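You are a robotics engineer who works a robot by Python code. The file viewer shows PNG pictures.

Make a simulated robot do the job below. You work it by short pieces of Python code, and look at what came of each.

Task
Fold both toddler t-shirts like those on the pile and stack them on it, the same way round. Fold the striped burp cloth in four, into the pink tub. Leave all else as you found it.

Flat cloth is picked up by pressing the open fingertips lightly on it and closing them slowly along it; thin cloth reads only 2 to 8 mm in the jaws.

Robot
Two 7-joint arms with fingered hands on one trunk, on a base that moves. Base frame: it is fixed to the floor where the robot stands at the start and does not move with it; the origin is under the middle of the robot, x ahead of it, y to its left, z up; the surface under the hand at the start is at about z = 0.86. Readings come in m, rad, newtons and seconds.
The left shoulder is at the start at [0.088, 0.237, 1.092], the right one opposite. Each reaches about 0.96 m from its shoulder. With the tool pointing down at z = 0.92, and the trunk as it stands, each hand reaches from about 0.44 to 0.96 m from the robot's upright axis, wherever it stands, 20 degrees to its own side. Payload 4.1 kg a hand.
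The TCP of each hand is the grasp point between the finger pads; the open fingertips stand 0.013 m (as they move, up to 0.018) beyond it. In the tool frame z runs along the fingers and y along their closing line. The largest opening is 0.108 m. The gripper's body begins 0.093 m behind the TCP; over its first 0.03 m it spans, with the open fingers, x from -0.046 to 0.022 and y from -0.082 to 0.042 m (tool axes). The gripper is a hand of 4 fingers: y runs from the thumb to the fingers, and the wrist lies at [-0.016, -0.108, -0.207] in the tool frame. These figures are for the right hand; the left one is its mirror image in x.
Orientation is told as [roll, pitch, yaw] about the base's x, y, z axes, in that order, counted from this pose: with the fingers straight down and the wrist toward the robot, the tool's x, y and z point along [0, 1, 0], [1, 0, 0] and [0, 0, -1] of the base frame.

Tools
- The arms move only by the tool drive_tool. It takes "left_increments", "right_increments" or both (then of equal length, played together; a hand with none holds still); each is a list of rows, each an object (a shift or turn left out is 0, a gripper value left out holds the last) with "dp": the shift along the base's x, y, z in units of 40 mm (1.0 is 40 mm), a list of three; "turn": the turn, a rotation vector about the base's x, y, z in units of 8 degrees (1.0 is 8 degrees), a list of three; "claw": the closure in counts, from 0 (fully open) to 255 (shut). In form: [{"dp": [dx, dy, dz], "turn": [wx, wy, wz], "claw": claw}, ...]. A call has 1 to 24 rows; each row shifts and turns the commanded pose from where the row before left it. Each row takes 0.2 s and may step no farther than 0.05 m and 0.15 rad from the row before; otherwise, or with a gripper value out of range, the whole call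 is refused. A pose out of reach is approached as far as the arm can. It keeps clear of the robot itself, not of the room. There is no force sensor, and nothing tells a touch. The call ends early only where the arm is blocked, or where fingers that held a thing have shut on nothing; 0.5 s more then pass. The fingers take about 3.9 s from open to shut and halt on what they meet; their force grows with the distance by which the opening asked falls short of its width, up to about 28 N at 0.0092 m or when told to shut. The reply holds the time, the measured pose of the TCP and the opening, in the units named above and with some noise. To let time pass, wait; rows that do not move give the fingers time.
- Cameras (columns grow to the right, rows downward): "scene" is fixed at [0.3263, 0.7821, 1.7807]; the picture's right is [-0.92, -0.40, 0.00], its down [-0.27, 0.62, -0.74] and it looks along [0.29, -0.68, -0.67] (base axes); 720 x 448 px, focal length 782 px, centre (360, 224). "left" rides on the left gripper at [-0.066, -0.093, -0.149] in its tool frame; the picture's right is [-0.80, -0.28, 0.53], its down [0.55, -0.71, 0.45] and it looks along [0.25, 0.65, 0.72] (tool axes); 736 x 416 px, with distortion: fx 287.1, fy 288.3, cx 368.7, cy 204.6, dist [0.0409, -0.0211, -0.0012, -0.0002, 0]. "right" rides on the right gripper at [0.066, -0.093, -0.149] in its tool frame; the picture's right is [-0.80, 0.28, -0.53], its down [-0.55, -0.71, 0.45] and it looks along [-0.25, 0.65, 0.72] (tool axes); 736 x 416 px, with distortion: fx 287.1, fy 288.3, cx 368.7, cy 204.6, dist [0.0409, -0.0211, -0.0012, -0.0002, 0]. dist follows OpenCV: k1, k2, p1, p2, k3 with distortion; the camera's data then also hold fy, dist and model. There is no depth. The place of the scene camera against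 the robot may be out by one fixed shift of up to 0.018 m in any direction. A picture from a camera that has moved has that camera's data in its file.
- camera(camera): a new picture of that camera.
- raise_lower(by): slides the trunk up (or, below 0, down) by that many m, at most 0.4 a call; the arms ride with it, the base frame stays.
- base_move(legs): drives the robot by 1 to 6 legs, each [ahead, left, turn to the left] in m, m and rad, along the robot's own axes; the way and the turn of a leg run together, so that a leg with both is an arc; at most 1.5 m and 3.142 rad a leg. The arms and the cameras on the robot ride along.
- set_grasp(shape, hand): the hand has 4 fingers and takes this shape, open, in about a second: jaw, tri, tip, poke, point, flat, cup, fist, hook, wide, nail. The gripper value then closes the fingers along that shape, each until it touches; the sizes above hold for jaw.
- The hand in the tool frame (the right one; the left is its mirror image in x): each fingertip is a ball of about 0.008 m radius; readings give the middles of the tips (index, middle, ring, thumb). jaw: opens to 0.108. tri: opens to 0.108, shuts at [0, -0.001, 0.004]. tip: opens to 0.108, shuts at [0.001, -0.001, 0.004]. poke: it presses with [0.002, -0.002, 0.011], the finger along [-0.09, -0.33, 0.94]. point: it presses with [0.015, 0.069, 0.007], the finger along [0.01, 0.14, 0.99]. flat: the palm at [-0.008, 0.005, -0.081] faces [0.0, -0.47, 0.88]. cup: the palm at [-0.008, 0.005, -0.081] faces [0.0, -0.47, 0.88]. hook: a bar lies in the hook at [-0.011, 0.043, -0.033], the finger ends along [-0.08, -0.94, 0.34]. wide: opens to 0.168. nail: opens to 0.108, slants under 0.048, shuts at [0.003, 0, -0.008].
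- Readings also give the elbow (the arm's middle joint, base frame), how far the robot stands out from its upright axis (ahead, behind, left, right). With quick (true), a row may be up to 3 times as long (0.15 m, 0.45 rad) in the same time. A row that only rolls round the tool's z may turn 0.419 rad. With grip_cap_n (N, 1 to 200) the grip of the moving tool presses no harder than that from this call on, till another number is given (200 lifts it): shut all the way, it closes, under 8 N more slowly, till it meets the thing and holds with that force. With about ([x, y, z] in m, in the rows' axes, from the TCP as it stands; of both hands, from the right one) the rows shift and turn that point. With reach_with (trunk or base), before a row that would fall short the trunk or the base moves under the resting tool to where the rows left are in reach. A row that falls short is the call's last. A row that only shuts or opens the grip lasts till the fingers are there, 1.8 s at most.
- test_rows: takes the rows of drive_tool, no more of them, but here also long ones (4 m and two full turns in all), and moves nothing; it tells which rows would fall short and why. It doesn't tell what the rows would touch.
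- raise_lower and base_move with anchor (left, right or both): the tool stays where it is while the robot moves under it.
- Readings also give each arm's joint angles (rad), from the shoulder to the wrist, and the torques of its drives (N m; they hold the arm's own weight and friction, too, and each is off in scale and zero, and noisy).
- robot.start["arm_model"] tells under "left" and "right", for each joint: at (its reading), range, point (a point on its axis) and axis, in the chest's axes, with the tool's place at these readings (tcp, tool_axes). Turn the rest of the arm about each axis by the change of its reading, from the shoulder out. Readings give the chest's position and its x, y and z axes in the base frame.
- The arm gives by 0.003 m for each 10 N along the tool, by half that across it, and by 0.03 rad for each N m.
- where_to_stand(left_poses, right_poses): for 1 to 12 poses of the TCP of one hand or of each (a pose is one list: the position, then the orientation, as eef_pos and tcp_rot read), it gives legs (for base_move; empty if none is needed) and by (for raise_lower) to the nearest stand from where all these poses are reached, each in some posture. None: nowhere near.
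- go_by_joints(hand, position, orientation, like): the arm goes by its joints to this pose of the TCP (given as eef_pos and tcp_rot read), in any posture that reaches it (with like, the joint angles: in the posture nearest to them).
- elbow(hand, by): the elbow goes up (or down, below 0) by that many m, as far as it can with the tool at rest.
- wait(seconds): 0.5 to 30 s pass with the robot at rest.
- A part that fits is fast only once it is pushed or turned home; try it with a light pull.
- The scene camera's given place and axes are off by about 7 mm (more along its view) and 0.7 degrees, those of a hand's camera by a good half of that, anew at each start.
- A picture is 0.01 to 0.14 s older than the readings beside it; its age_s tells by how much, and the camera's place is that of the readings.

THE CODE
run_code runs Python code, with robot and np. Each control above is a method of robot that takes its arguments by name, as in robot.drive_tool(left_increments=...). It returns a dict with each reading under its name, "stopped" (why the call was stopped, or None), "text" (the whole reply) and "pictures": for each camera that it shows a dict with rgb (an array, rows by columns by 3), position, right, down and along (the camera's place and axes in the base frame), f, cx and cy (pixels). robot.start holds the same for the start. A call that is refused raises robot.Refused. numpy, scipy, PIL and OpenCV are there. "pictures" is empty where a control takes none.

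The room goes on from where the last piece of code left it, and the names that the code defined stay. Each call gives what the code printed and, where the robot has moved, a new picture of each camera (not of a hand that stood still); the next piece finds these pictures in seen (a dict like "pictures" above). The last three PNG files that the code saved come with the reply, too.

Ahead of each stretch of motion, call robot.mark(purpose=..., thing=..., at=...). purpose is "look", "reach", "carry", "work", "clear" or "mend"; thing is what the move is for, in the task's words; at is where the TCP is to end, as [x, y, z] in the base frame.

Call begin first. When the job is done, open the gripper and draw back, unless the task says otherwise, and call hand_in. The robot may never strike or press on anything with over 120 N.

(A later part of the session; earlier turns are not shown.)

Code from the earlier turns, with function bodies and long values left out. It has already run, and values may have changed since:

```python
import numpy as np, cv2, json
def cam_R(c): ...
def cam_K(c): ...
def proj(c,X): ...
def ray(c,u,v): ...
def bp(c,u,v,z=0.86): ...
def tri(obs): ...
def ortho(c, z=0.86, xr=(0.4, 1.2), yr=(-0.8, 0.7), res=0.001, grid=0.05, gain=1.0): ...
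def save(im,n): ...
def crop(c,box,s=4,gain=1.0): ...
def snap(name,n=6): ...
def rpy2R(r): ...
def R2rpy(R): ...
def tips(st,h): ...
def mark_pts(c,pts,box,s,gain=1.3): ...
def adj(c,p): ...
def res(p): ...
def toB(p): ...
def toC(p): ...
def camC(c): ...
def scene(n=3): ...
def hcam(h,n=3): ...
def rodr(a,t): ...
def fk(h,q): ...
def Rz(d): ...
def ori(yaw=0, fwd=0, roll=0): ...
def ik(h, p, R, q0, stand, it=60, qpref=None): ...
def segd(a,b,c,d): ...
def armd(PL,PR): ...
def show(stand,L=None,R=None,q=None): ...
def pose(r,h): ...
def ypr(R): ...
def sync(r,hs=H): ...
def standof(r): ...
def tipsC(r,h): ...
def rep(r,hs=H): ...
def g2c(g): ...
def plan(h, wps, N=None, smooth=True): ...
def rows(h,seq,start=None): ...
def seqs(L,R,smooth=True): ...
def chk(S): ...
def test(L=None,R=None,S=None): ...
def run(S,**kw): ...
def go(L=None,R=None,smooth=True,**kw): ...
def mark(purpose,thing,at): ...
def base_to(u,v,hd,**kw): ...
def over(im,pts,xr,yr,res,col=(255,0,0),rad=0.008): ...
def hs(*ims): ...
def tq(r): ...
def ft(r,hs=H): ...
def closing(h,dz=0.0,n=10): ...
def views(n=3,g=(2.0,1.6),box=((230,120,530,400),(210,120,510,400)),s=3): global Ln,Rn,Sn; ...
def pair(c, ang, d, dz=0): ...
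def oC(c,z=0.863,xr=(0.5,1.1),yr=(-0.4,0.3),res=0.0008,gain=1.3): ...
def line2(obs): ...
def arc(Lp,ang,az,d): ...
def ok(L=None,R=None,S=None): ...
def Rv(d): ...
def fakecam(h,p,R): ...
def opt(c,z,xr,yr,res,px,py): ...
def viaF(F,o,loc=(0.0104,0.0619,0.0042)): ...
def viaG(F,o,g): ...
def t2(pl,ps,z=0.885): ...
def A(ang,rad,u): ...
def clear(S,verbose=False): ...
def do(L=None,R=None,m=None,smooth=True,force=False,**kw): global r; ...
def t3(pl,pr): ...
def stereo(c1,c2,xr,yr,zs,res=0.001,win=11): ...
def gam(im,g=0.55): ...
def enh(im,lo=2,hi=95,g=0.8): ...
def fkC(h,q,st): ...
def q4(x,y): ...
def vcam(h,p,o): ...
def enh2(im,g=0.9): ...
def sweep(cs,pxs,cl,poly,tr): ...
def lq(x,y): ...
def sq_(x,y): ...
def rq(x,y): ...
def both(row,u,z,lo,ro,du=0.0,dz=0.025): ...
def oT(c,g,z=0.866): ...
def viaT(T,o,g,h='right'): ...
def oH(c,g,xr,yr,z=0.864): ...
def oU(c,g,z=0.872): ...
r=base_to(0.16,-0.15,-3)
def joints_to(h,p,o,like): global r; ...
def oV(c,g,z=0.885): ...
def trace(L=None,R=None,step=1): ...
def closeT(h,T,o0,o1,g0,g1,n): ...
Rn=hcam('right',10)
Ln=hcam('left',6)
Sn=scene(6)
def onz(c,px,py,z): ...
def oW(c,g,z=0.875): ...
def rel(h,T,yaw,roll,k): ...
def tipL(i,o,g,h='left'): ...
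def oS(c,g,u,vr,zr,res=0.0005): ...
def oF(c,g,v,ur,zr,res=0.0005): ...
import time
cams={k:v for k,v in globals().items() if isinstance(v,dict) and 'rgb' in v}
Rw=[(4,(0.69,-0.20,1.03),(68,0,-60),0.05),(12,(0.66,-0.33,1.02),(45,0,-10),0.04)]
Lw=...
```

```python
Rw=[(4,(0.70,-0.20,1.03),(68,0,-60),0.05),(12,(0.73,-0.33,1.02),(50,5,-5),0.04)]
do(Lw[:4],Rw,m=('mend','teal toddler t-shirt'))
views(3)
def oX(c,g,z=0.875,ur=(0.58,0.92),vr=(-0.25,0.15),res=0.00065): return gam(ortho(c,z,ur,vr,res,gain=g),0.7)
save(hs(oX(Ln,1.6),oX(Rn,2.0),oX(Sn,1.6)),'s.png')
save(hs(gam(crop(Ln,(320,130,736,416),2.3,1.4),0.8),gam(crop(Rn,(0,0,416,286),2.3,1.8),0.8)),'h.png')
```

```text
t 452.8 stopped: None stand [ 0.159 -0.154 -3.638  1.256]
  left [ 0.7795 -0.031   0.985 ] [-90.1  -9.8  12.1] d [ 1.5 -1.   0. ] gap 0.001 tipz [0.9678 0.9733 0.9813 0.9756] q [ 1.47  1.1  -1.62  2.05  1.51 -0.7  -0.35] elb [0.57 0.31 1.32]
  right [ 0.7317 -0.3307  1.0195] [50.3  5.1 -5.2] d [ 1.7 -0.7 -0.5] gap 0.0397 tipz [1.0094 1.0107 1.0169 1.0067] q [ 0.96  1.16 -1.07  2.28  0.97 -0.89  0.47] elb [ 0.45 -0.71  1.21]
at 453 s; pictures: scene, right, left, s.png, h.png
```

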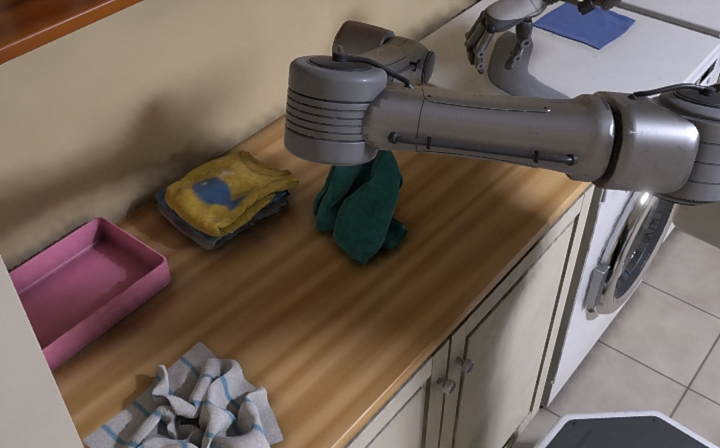

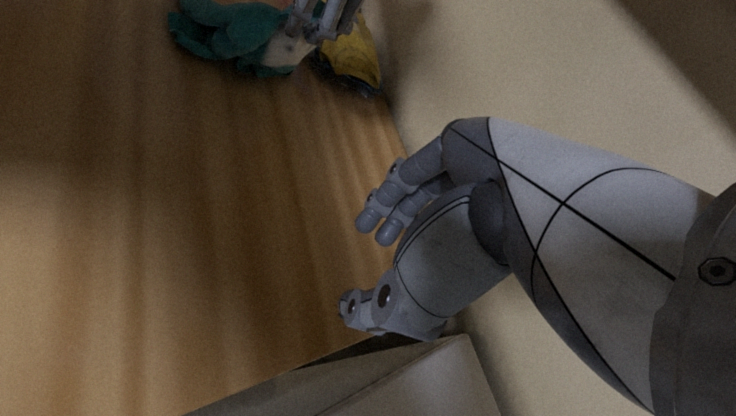

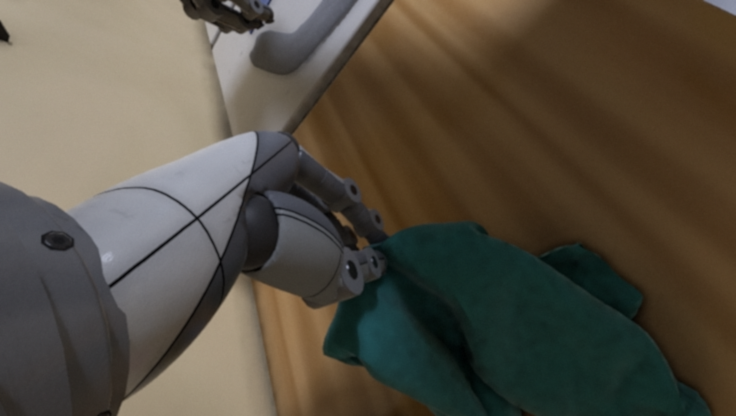

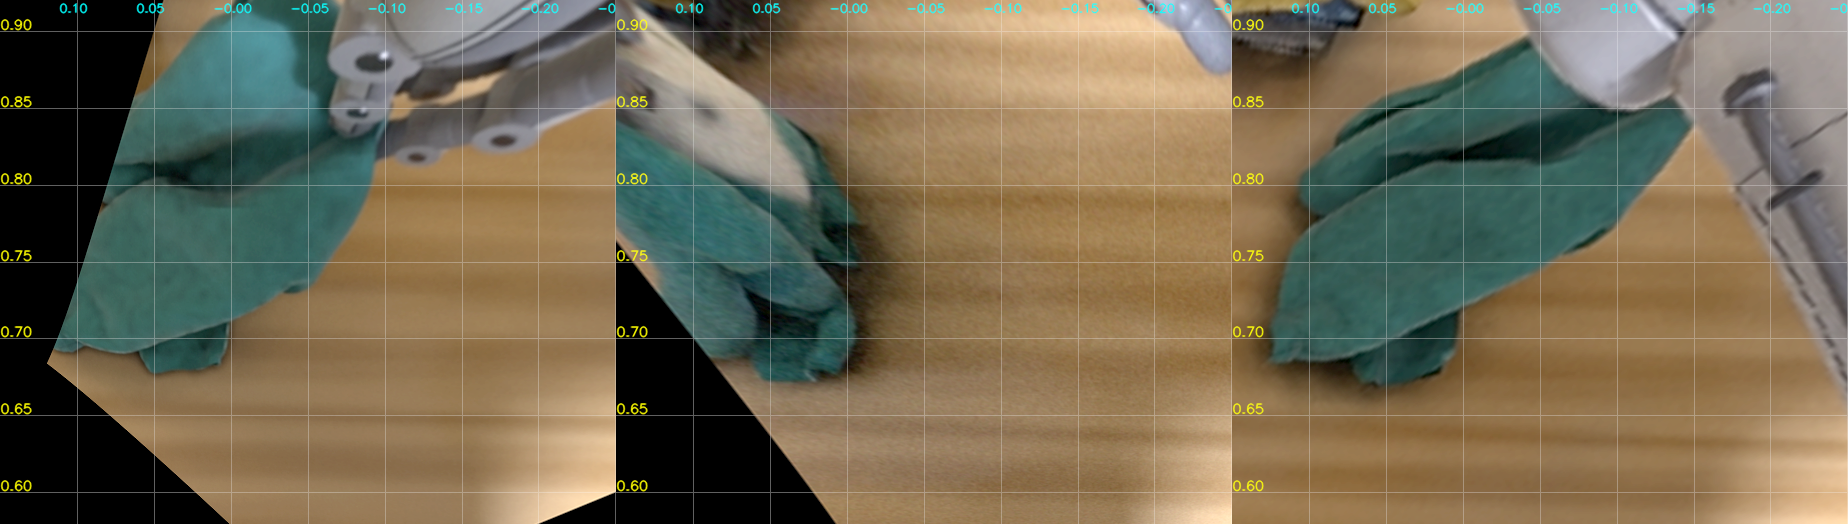

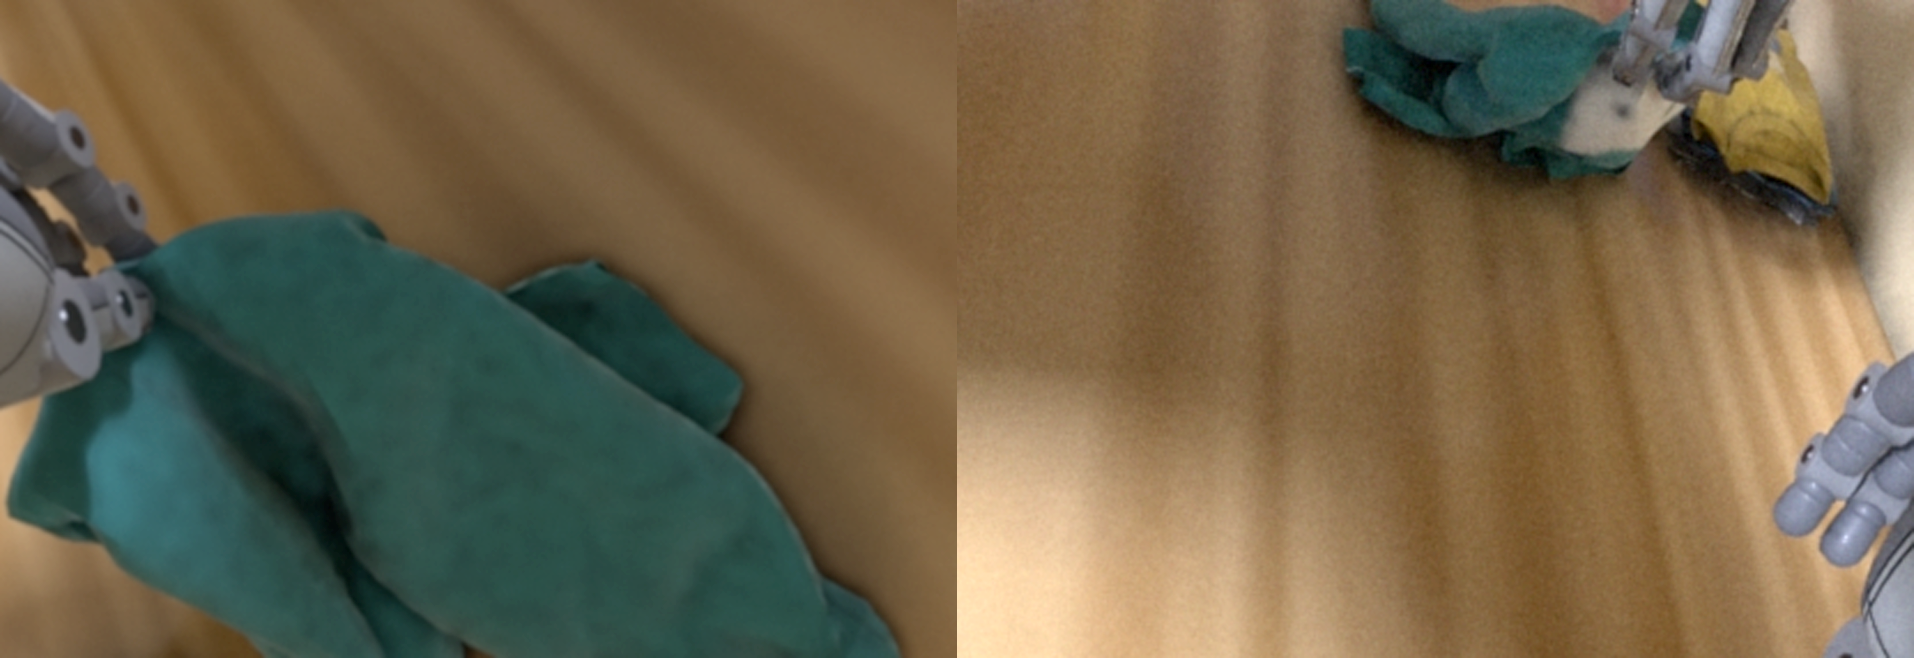

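```python
Sn=scene(10); Ln=hcam('left',6); Rn=hcam('right',10)
save(hs(enh2(crop(Sn,(300,140,420,275),7,2.0)),gam(crop(Sn,(300,140,420,275),7,2.0),0.7)),'s.png')
save(enh2(crop(Ln,(420,200,736,416),5,1.5)),'h.png')
save(enh2(crop(Rn,(155,0,315,90),10,2.0)),'h2.png')
```

```text
at 453 s; pictures: s.png, h.png, h2.png
```

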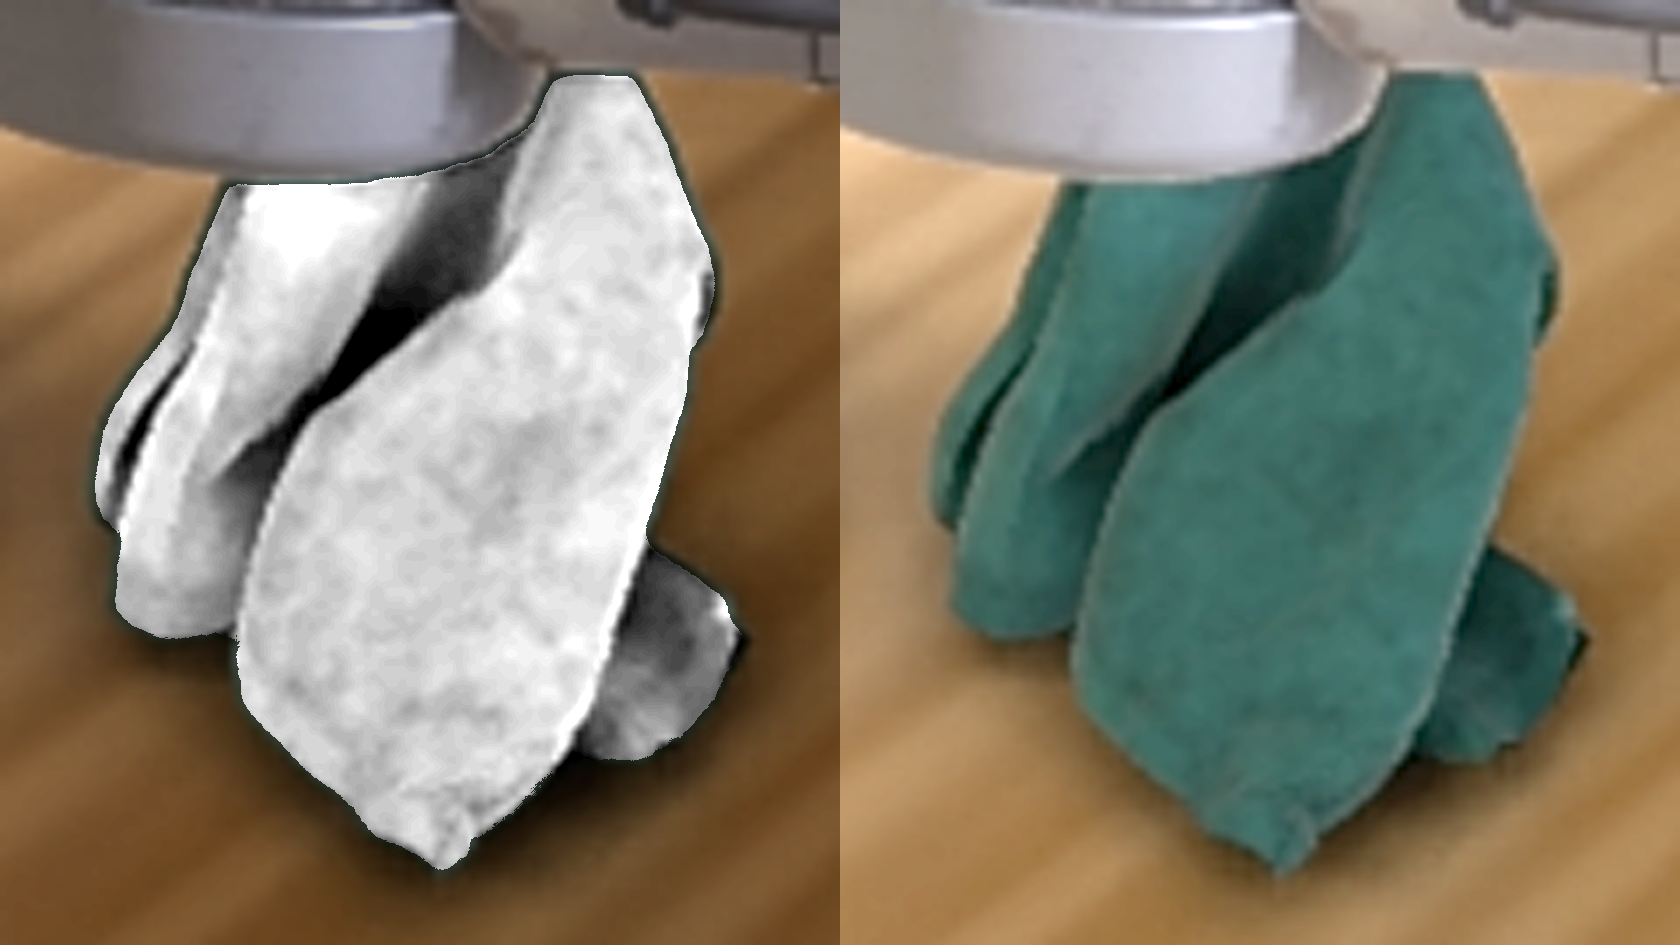

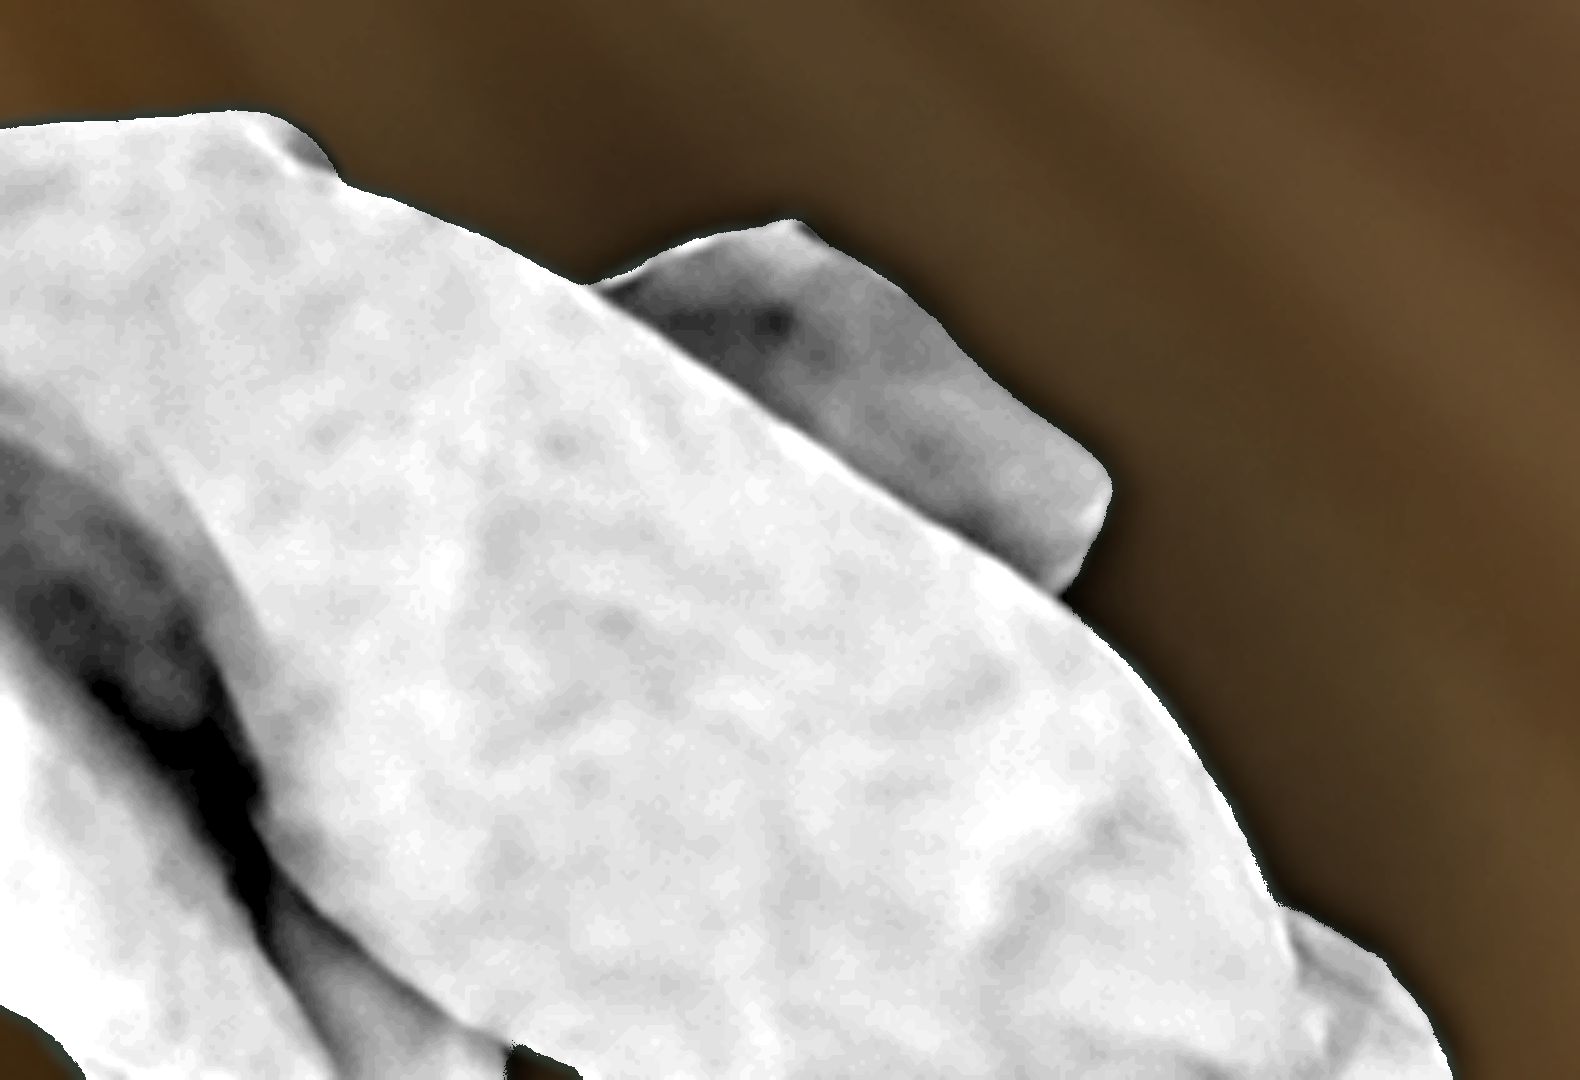

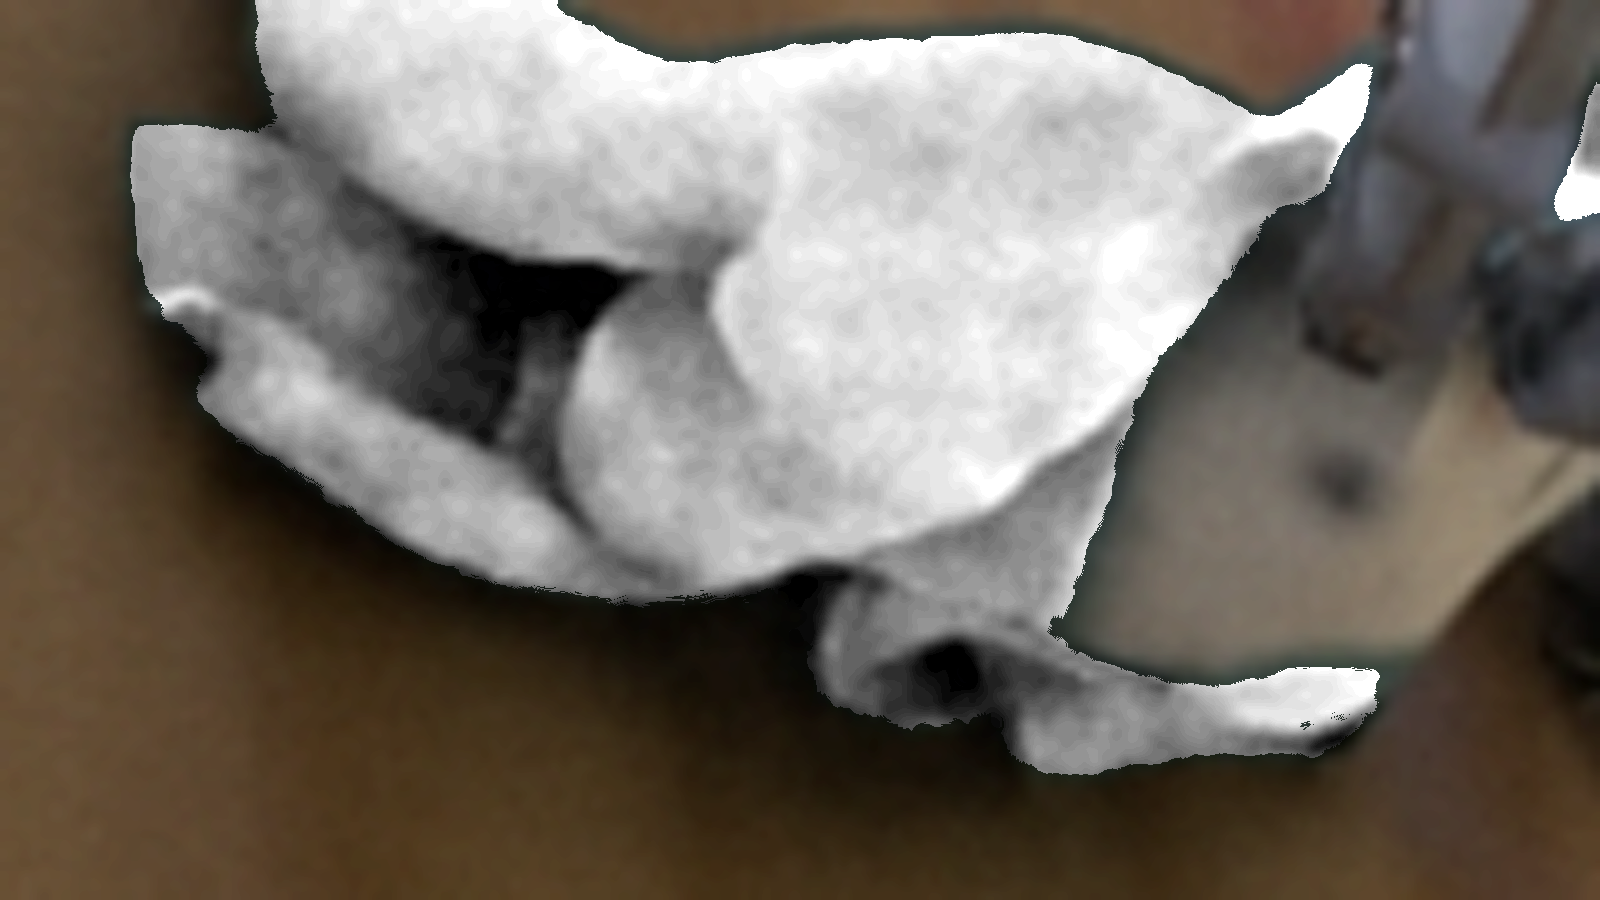

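```python
Lw=[(4,(0.778,-0.065,0.935),(-90,-12,12),None),(7,(0.778,-0.085,0.90),(-90,-14,12),None),(11,(0.778,-0.09,0.905),(-90,-12,12),0.025),(14,(0.775,-0.085,0.95),(-84,-8,8),0.035),(24,(0.74,0.07,1.0),(-25,0,-8),0.04)]
trace(Lw,None,4)
do(Lw,None,m=('mend','teal toddler t-shirt'))
views(5)
save(hs(oX(Ln,1.6,0.875,(0.60,0.90),(-0.15,0.17),0.0005),oX(Rn,2.0,0.875,(0.60,0.90),(-0.15,0.17),0.0005),oX(Sn,1.6,0.875,(0.60,0.90),(-0.15,0.17),0.0005)),'s.png')
save(enh2(crop(Ln,(330,100,736,416),3.5,1.5)),'h.png')
```

```text
0  l [ 1.44  1.07 -1.62  2.    1.49 -0.71 -0.35] el [0.57 0.3  1.31] e 0.000 0.3
4  l [ 1.35  0.94 -1.61  1.94  1.32 -0.73 -0.24] el [0.59 0.27 1.27] e 0.000 0.28
8  l [ 1.3   0.88 -1.58  1.9   1.26 -0.76 -0.22] el [0.6  0.26 1.24] e 0.000 0.27
12  l [ 1.29  0.93 -1.49  1.94  1.34 -0.78 -0.18] el [0.59 0.27 1.25] e 0.000 0.26
16  l [ 1.23  1.05 -1.38  2.05  1.22 -0.8   0.23] el [0.56 0.31 1.25] e 0.000 0.27
20  l [ 1.08  1.24 -1.26  2.19  1.04 -0.82  0.68] el [0.5  0.37 1.25] e 0.000 0.33
23  l [ 0.92  1.41 -1.17  2.26  0.95 -0.79  0.97] el [0.44 0.41 1.26] e 0.000 0.4
every row is in reach
t 458.5 stopped: None stand [ 0.159 -0.154 -3.638  1.254]
  left [0.7409 0.0696 1.0001] [-25.   -0.   -8.1] d [ 0.9 -0.4  0.1] gap 0.0376 tipz [0.9893 0.9859 0.9883 0.9893] q [ 1.1   1.45 -1.4   2.29  0.89 -0.71  1.07] elb [0.45 0.41 1.29]
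at 459 s; pictures: scene, left, s.png, h.png
```

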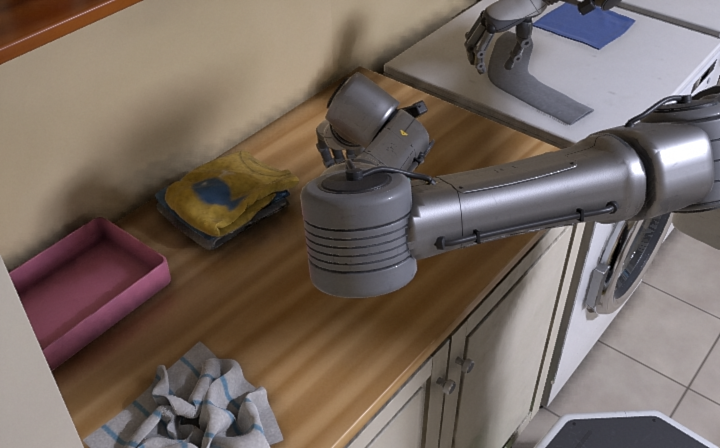

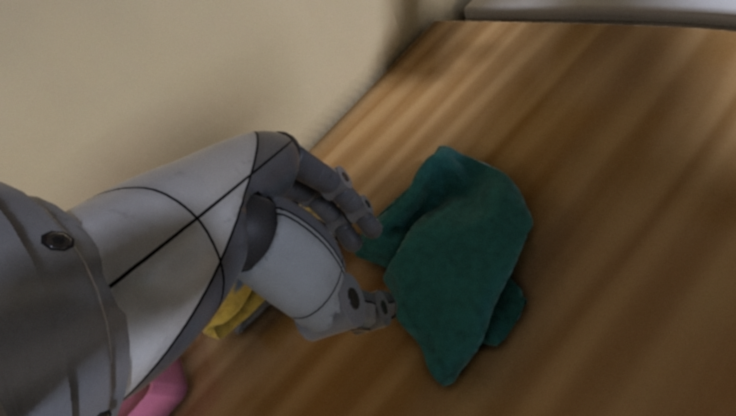

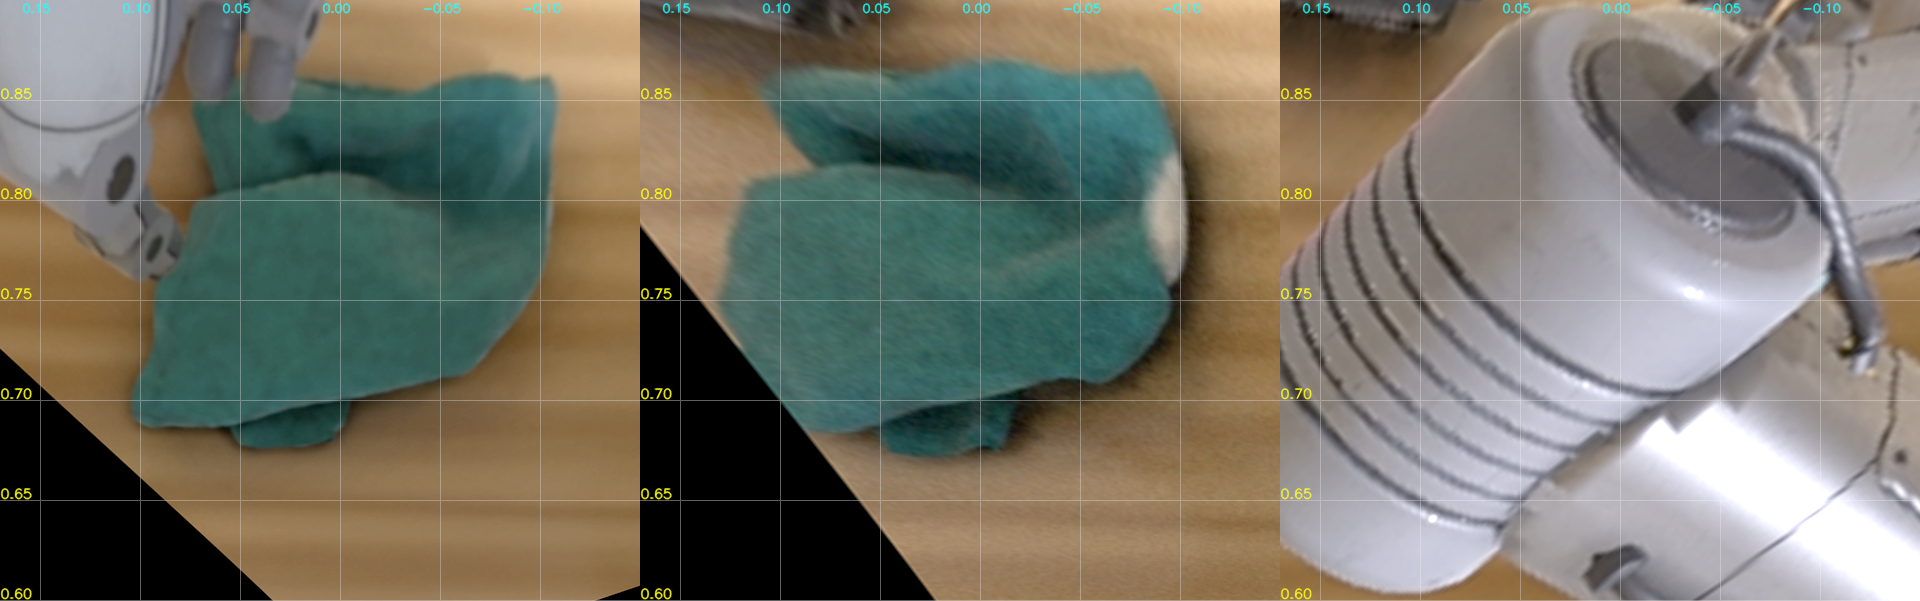

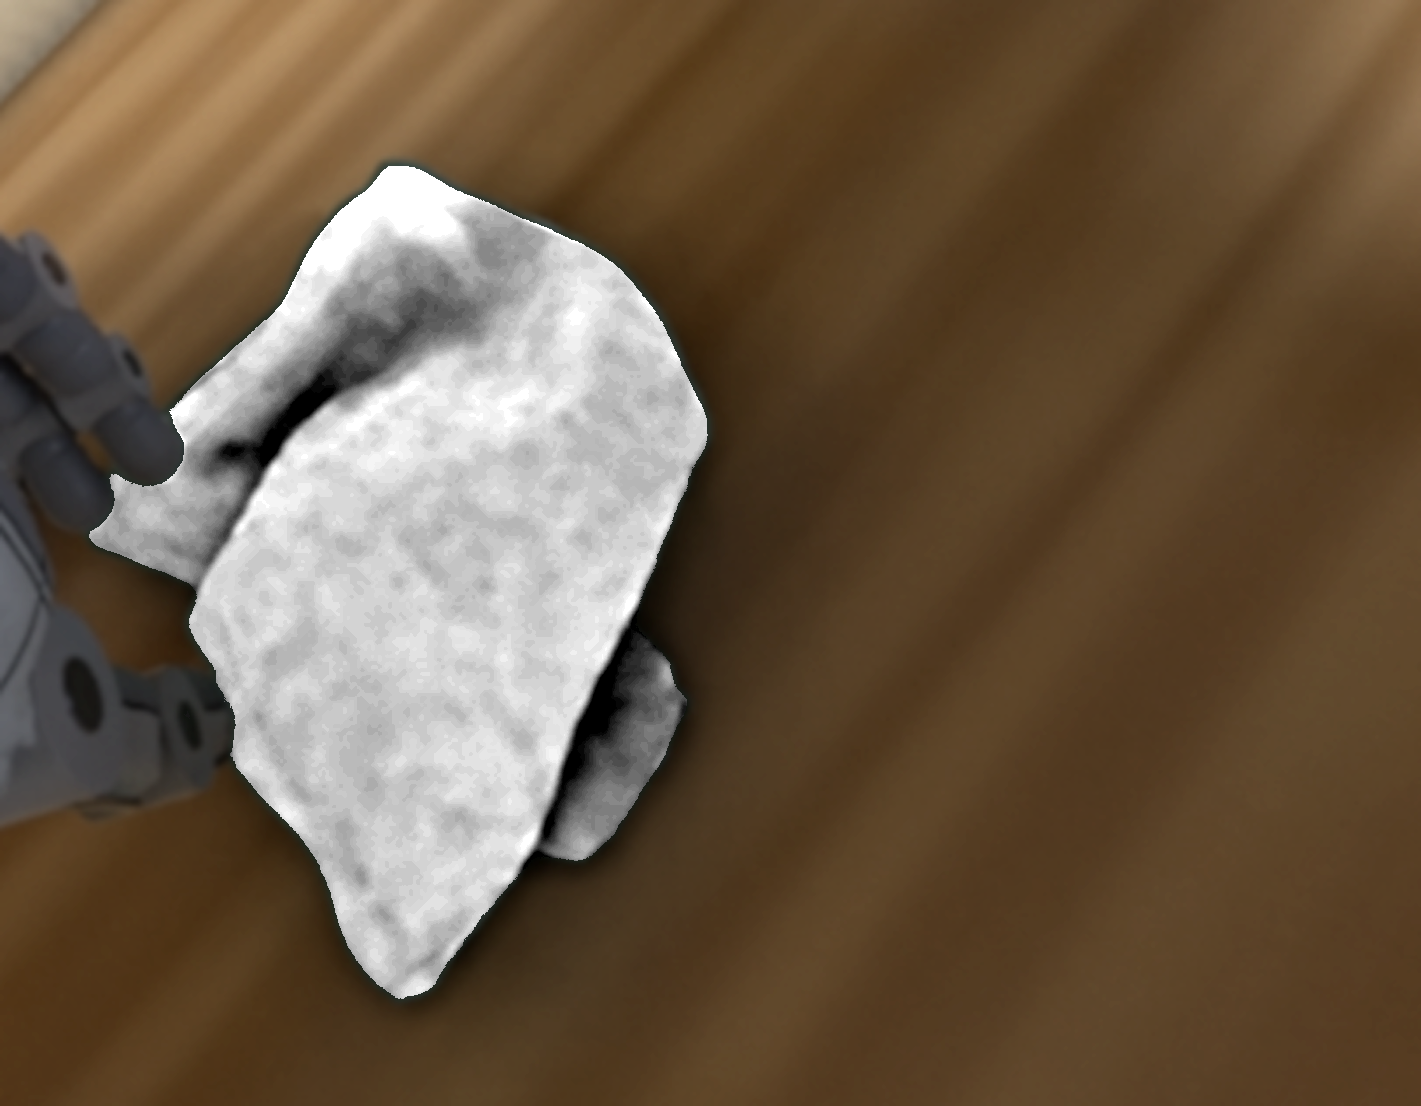

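```python
Lw=[(7,(0.775,0.19,1.02),(-30,5,-12),0.04)]
Rw=[(14,(0.705,0.06,0.965),(95,0,0),0.045)]
trace(Lw,Rw,4)
do(Lw,Rw,m=('reach','teal toddler t-shirt'))
views(6)
ur,vr=(0.62,0.80),(-0.02,0.16)
save(hs(oX(Ln,1.6,0.875,ur,vr,0.0003),oX(Rn,2.0,0.875,ur,vr,0.0003),oX(Sn,1.6,0.875,ur,vr,0.0003)),'s.png')
save(hs(enh2(crop(Ln,(400,100,620,330),4,1.5)),enh2(crop(Rn,(150,150,420,380),4,2.0))),'h.png')
```

```text
0  l [ 1.1   1.49 -1.4   2.24  0.97 -0.64  0.97] el [0.44 0.41 1.3 ] e 0.000 r [ 1.01  1.07 -1.1   2.23  1.   -0.92  0.44] el [ 0.47 -0.69  1.2 ] e 0.000 0.39
4  l [ 1.12  1.59 -1.41  2.11  1.4  -0.47  0.5 ] el [0.41 0.43 1.32] e 0.000 r [ 1.12  0.81 -1.18  2.12  1.07 -0.95  0.33] el [ 0.53 -0.61  1.18] e 0.000 0.35
8  l [ 1.09  1.61 -1.33  2.01  1.72 -0.48  0.16] el [0.4  0.43 1.32] e 0.000 r [ 1.24  0.55 -1.24  1.91  1.2  -0.94  0.16] el [ 0.58 -0.51  1.18] e 0.000 0.28
12  l [ 1.05  1.61 -1.28  2.01  1.71 -0.49  0.17] el [0.4  0.43 1.32] e 0.000 r [ 1.34  0.26 -1.27  1.6   1.41 -0.94 -0.13] el [ 0.6  -0.4   1.18] e 0.000 0.18
13  l [ 1.04  1.61 -1.27  2.01  1.7  -0.5   0.17] el [0.4  0.43 1.32] e 0.000 r [ 1.36  0.18 -1.26  1.49  1.47 -0.95 -0.23] el [ 0.6  -0.37  1.18] e 0.000 0.16
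every row is in reach
t 461.9 stopped: None stand [ 0.159 -0.154 -3.638  1.256]
  left [0.776  0.1902 1.0208] [-30.1   5.2 -12. ] d [1.  0.2 0.8] gap 0.0376 tipz [1.0132 1.0085 1.0097 1.0073] q [ 1.2   1.63 -1.47  2.05  1.68 -0.43  0.21] elb [0.4  0.43 1.34]
  right [0.7059 0.0601 0.9647] [95.1  0.1  0. ] d [ 0.9  0.1 -0.3] gap 0.0434 tipz [0.953  0.9525 0.9564 0.9537] q [ 1.35  0.21 -1.26  1.55  1.44 -0.95 -0.18] elb [ 0.61 -0.37  1.18]
at 462 s; pictures: scene, right, left, s.png, h.png
```

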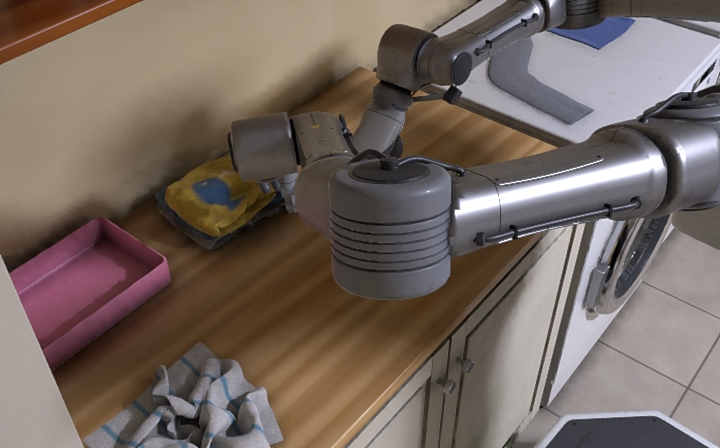

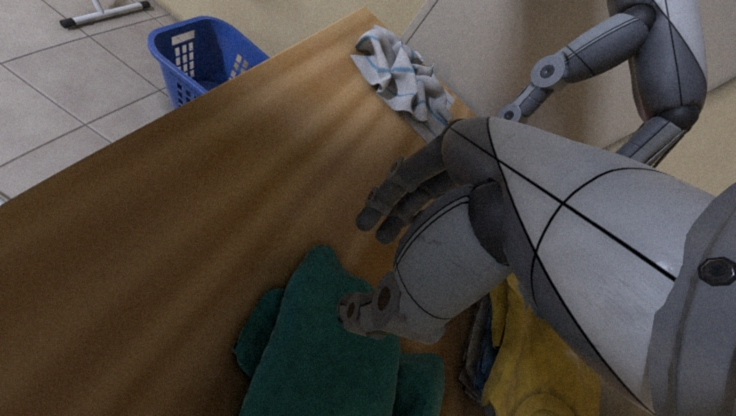

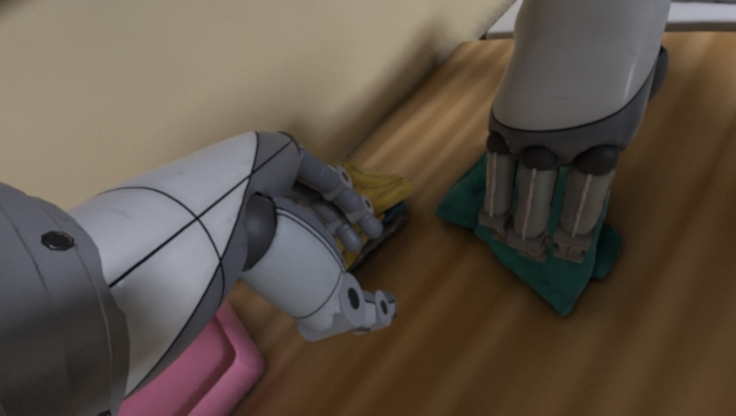

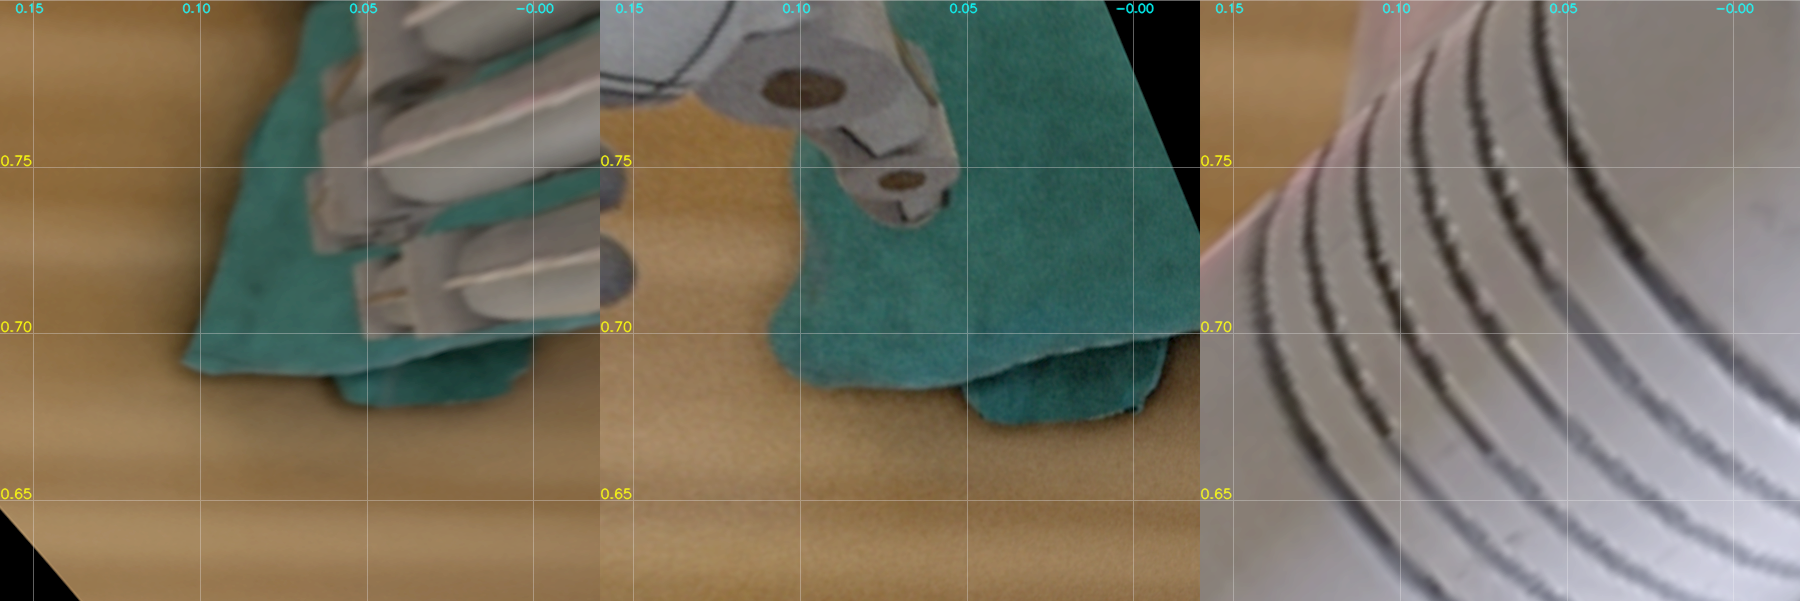

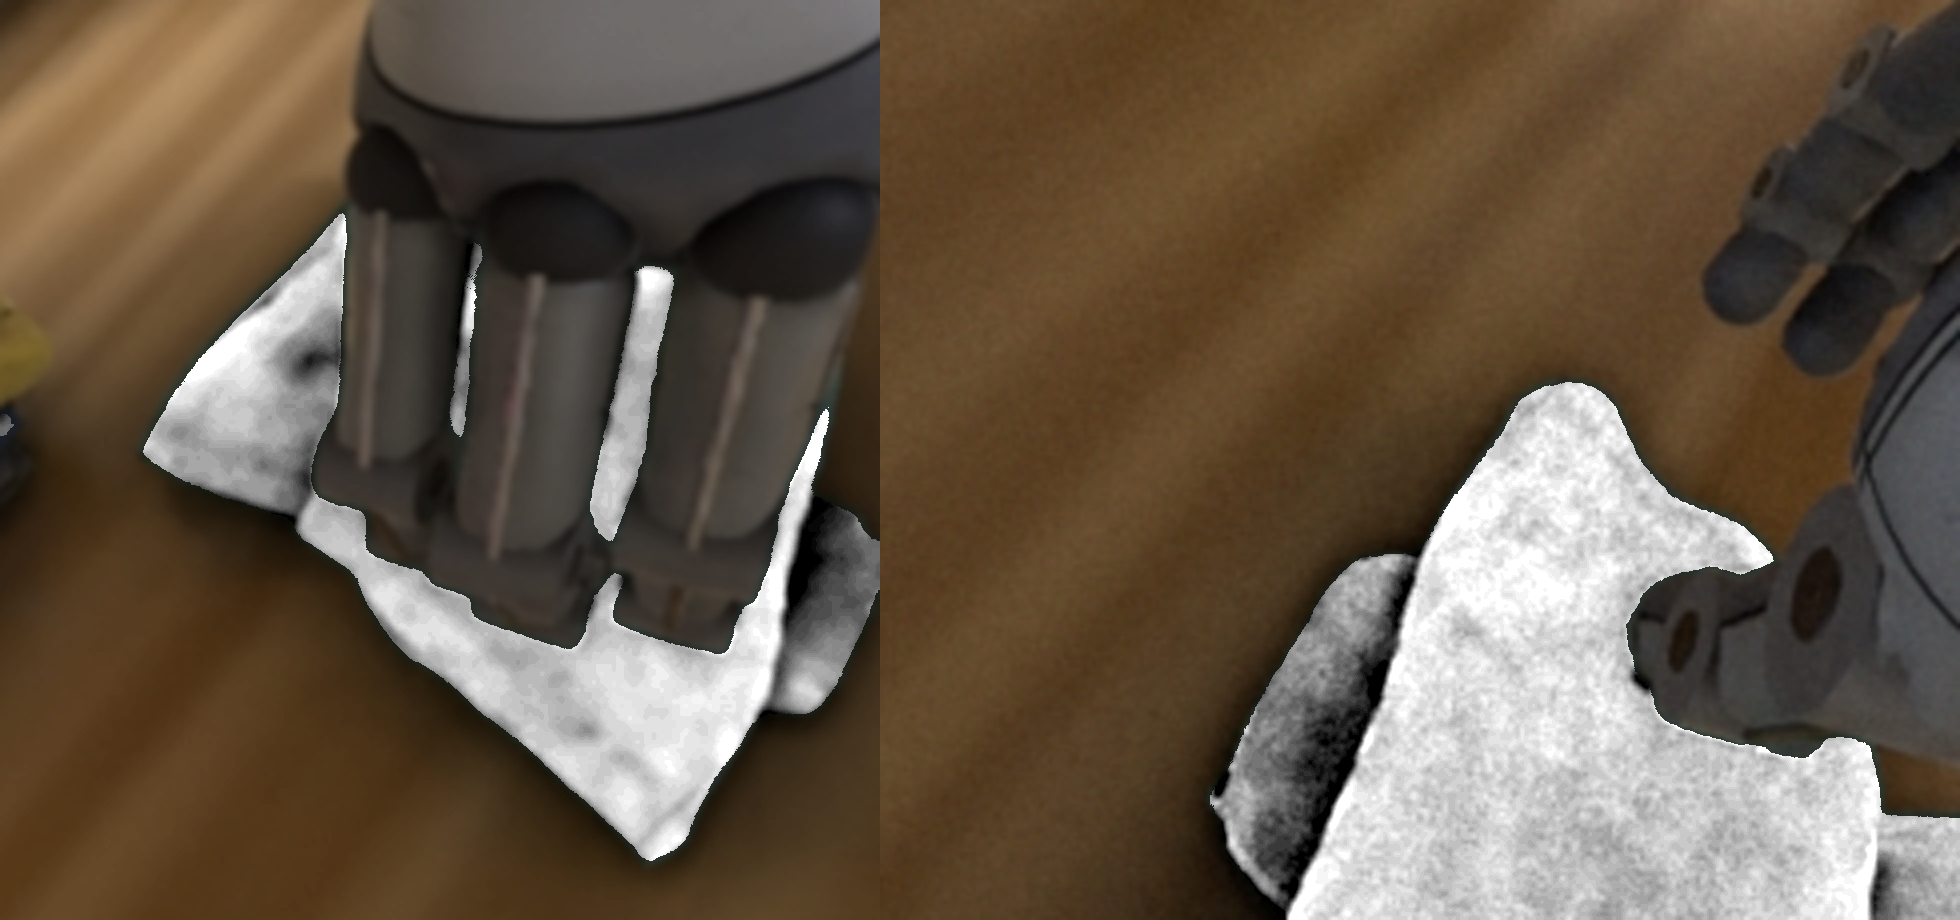

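```python
T=np.array([0.706,0.065,0.8675]); o=(98,0,2)
Rw=[(3,viaT(T,o,0.042)+[0,0,0.045],o,0.042),(8,viaT(T,o,0.042),o,0.042)]
do(None,Rw,m=('mend','teal toddler t-shirt'))
print(np.round(tipsC(r,'right'),3))
views(4,box=((250,130,470,370),(440,150,660,390)),s=4)
```

```text
t 464.0 stopped: None stand [ 0.159 -0.154 -3.638  1.254]
  right [0.7011 0.0941 0.8745] [98.3 -0.2  1.9] d [1.2 0.6 3.9] gap 0.043 tipz [0.8626 0.8621 0.8658 0.8634] q [ 1.27  0.04 -1.32  1.28  1.49 -0.9  -0.4 ] elb [ 0.59 -0.32  1.14]
[[0.689 0.121 0.871]
 [0.707 0.124 0.87 ]
 [0.724 0.127 0.874]
 [0.707 0.065 0.871]]
at 464 s; pictures: scene, right, h.png
```

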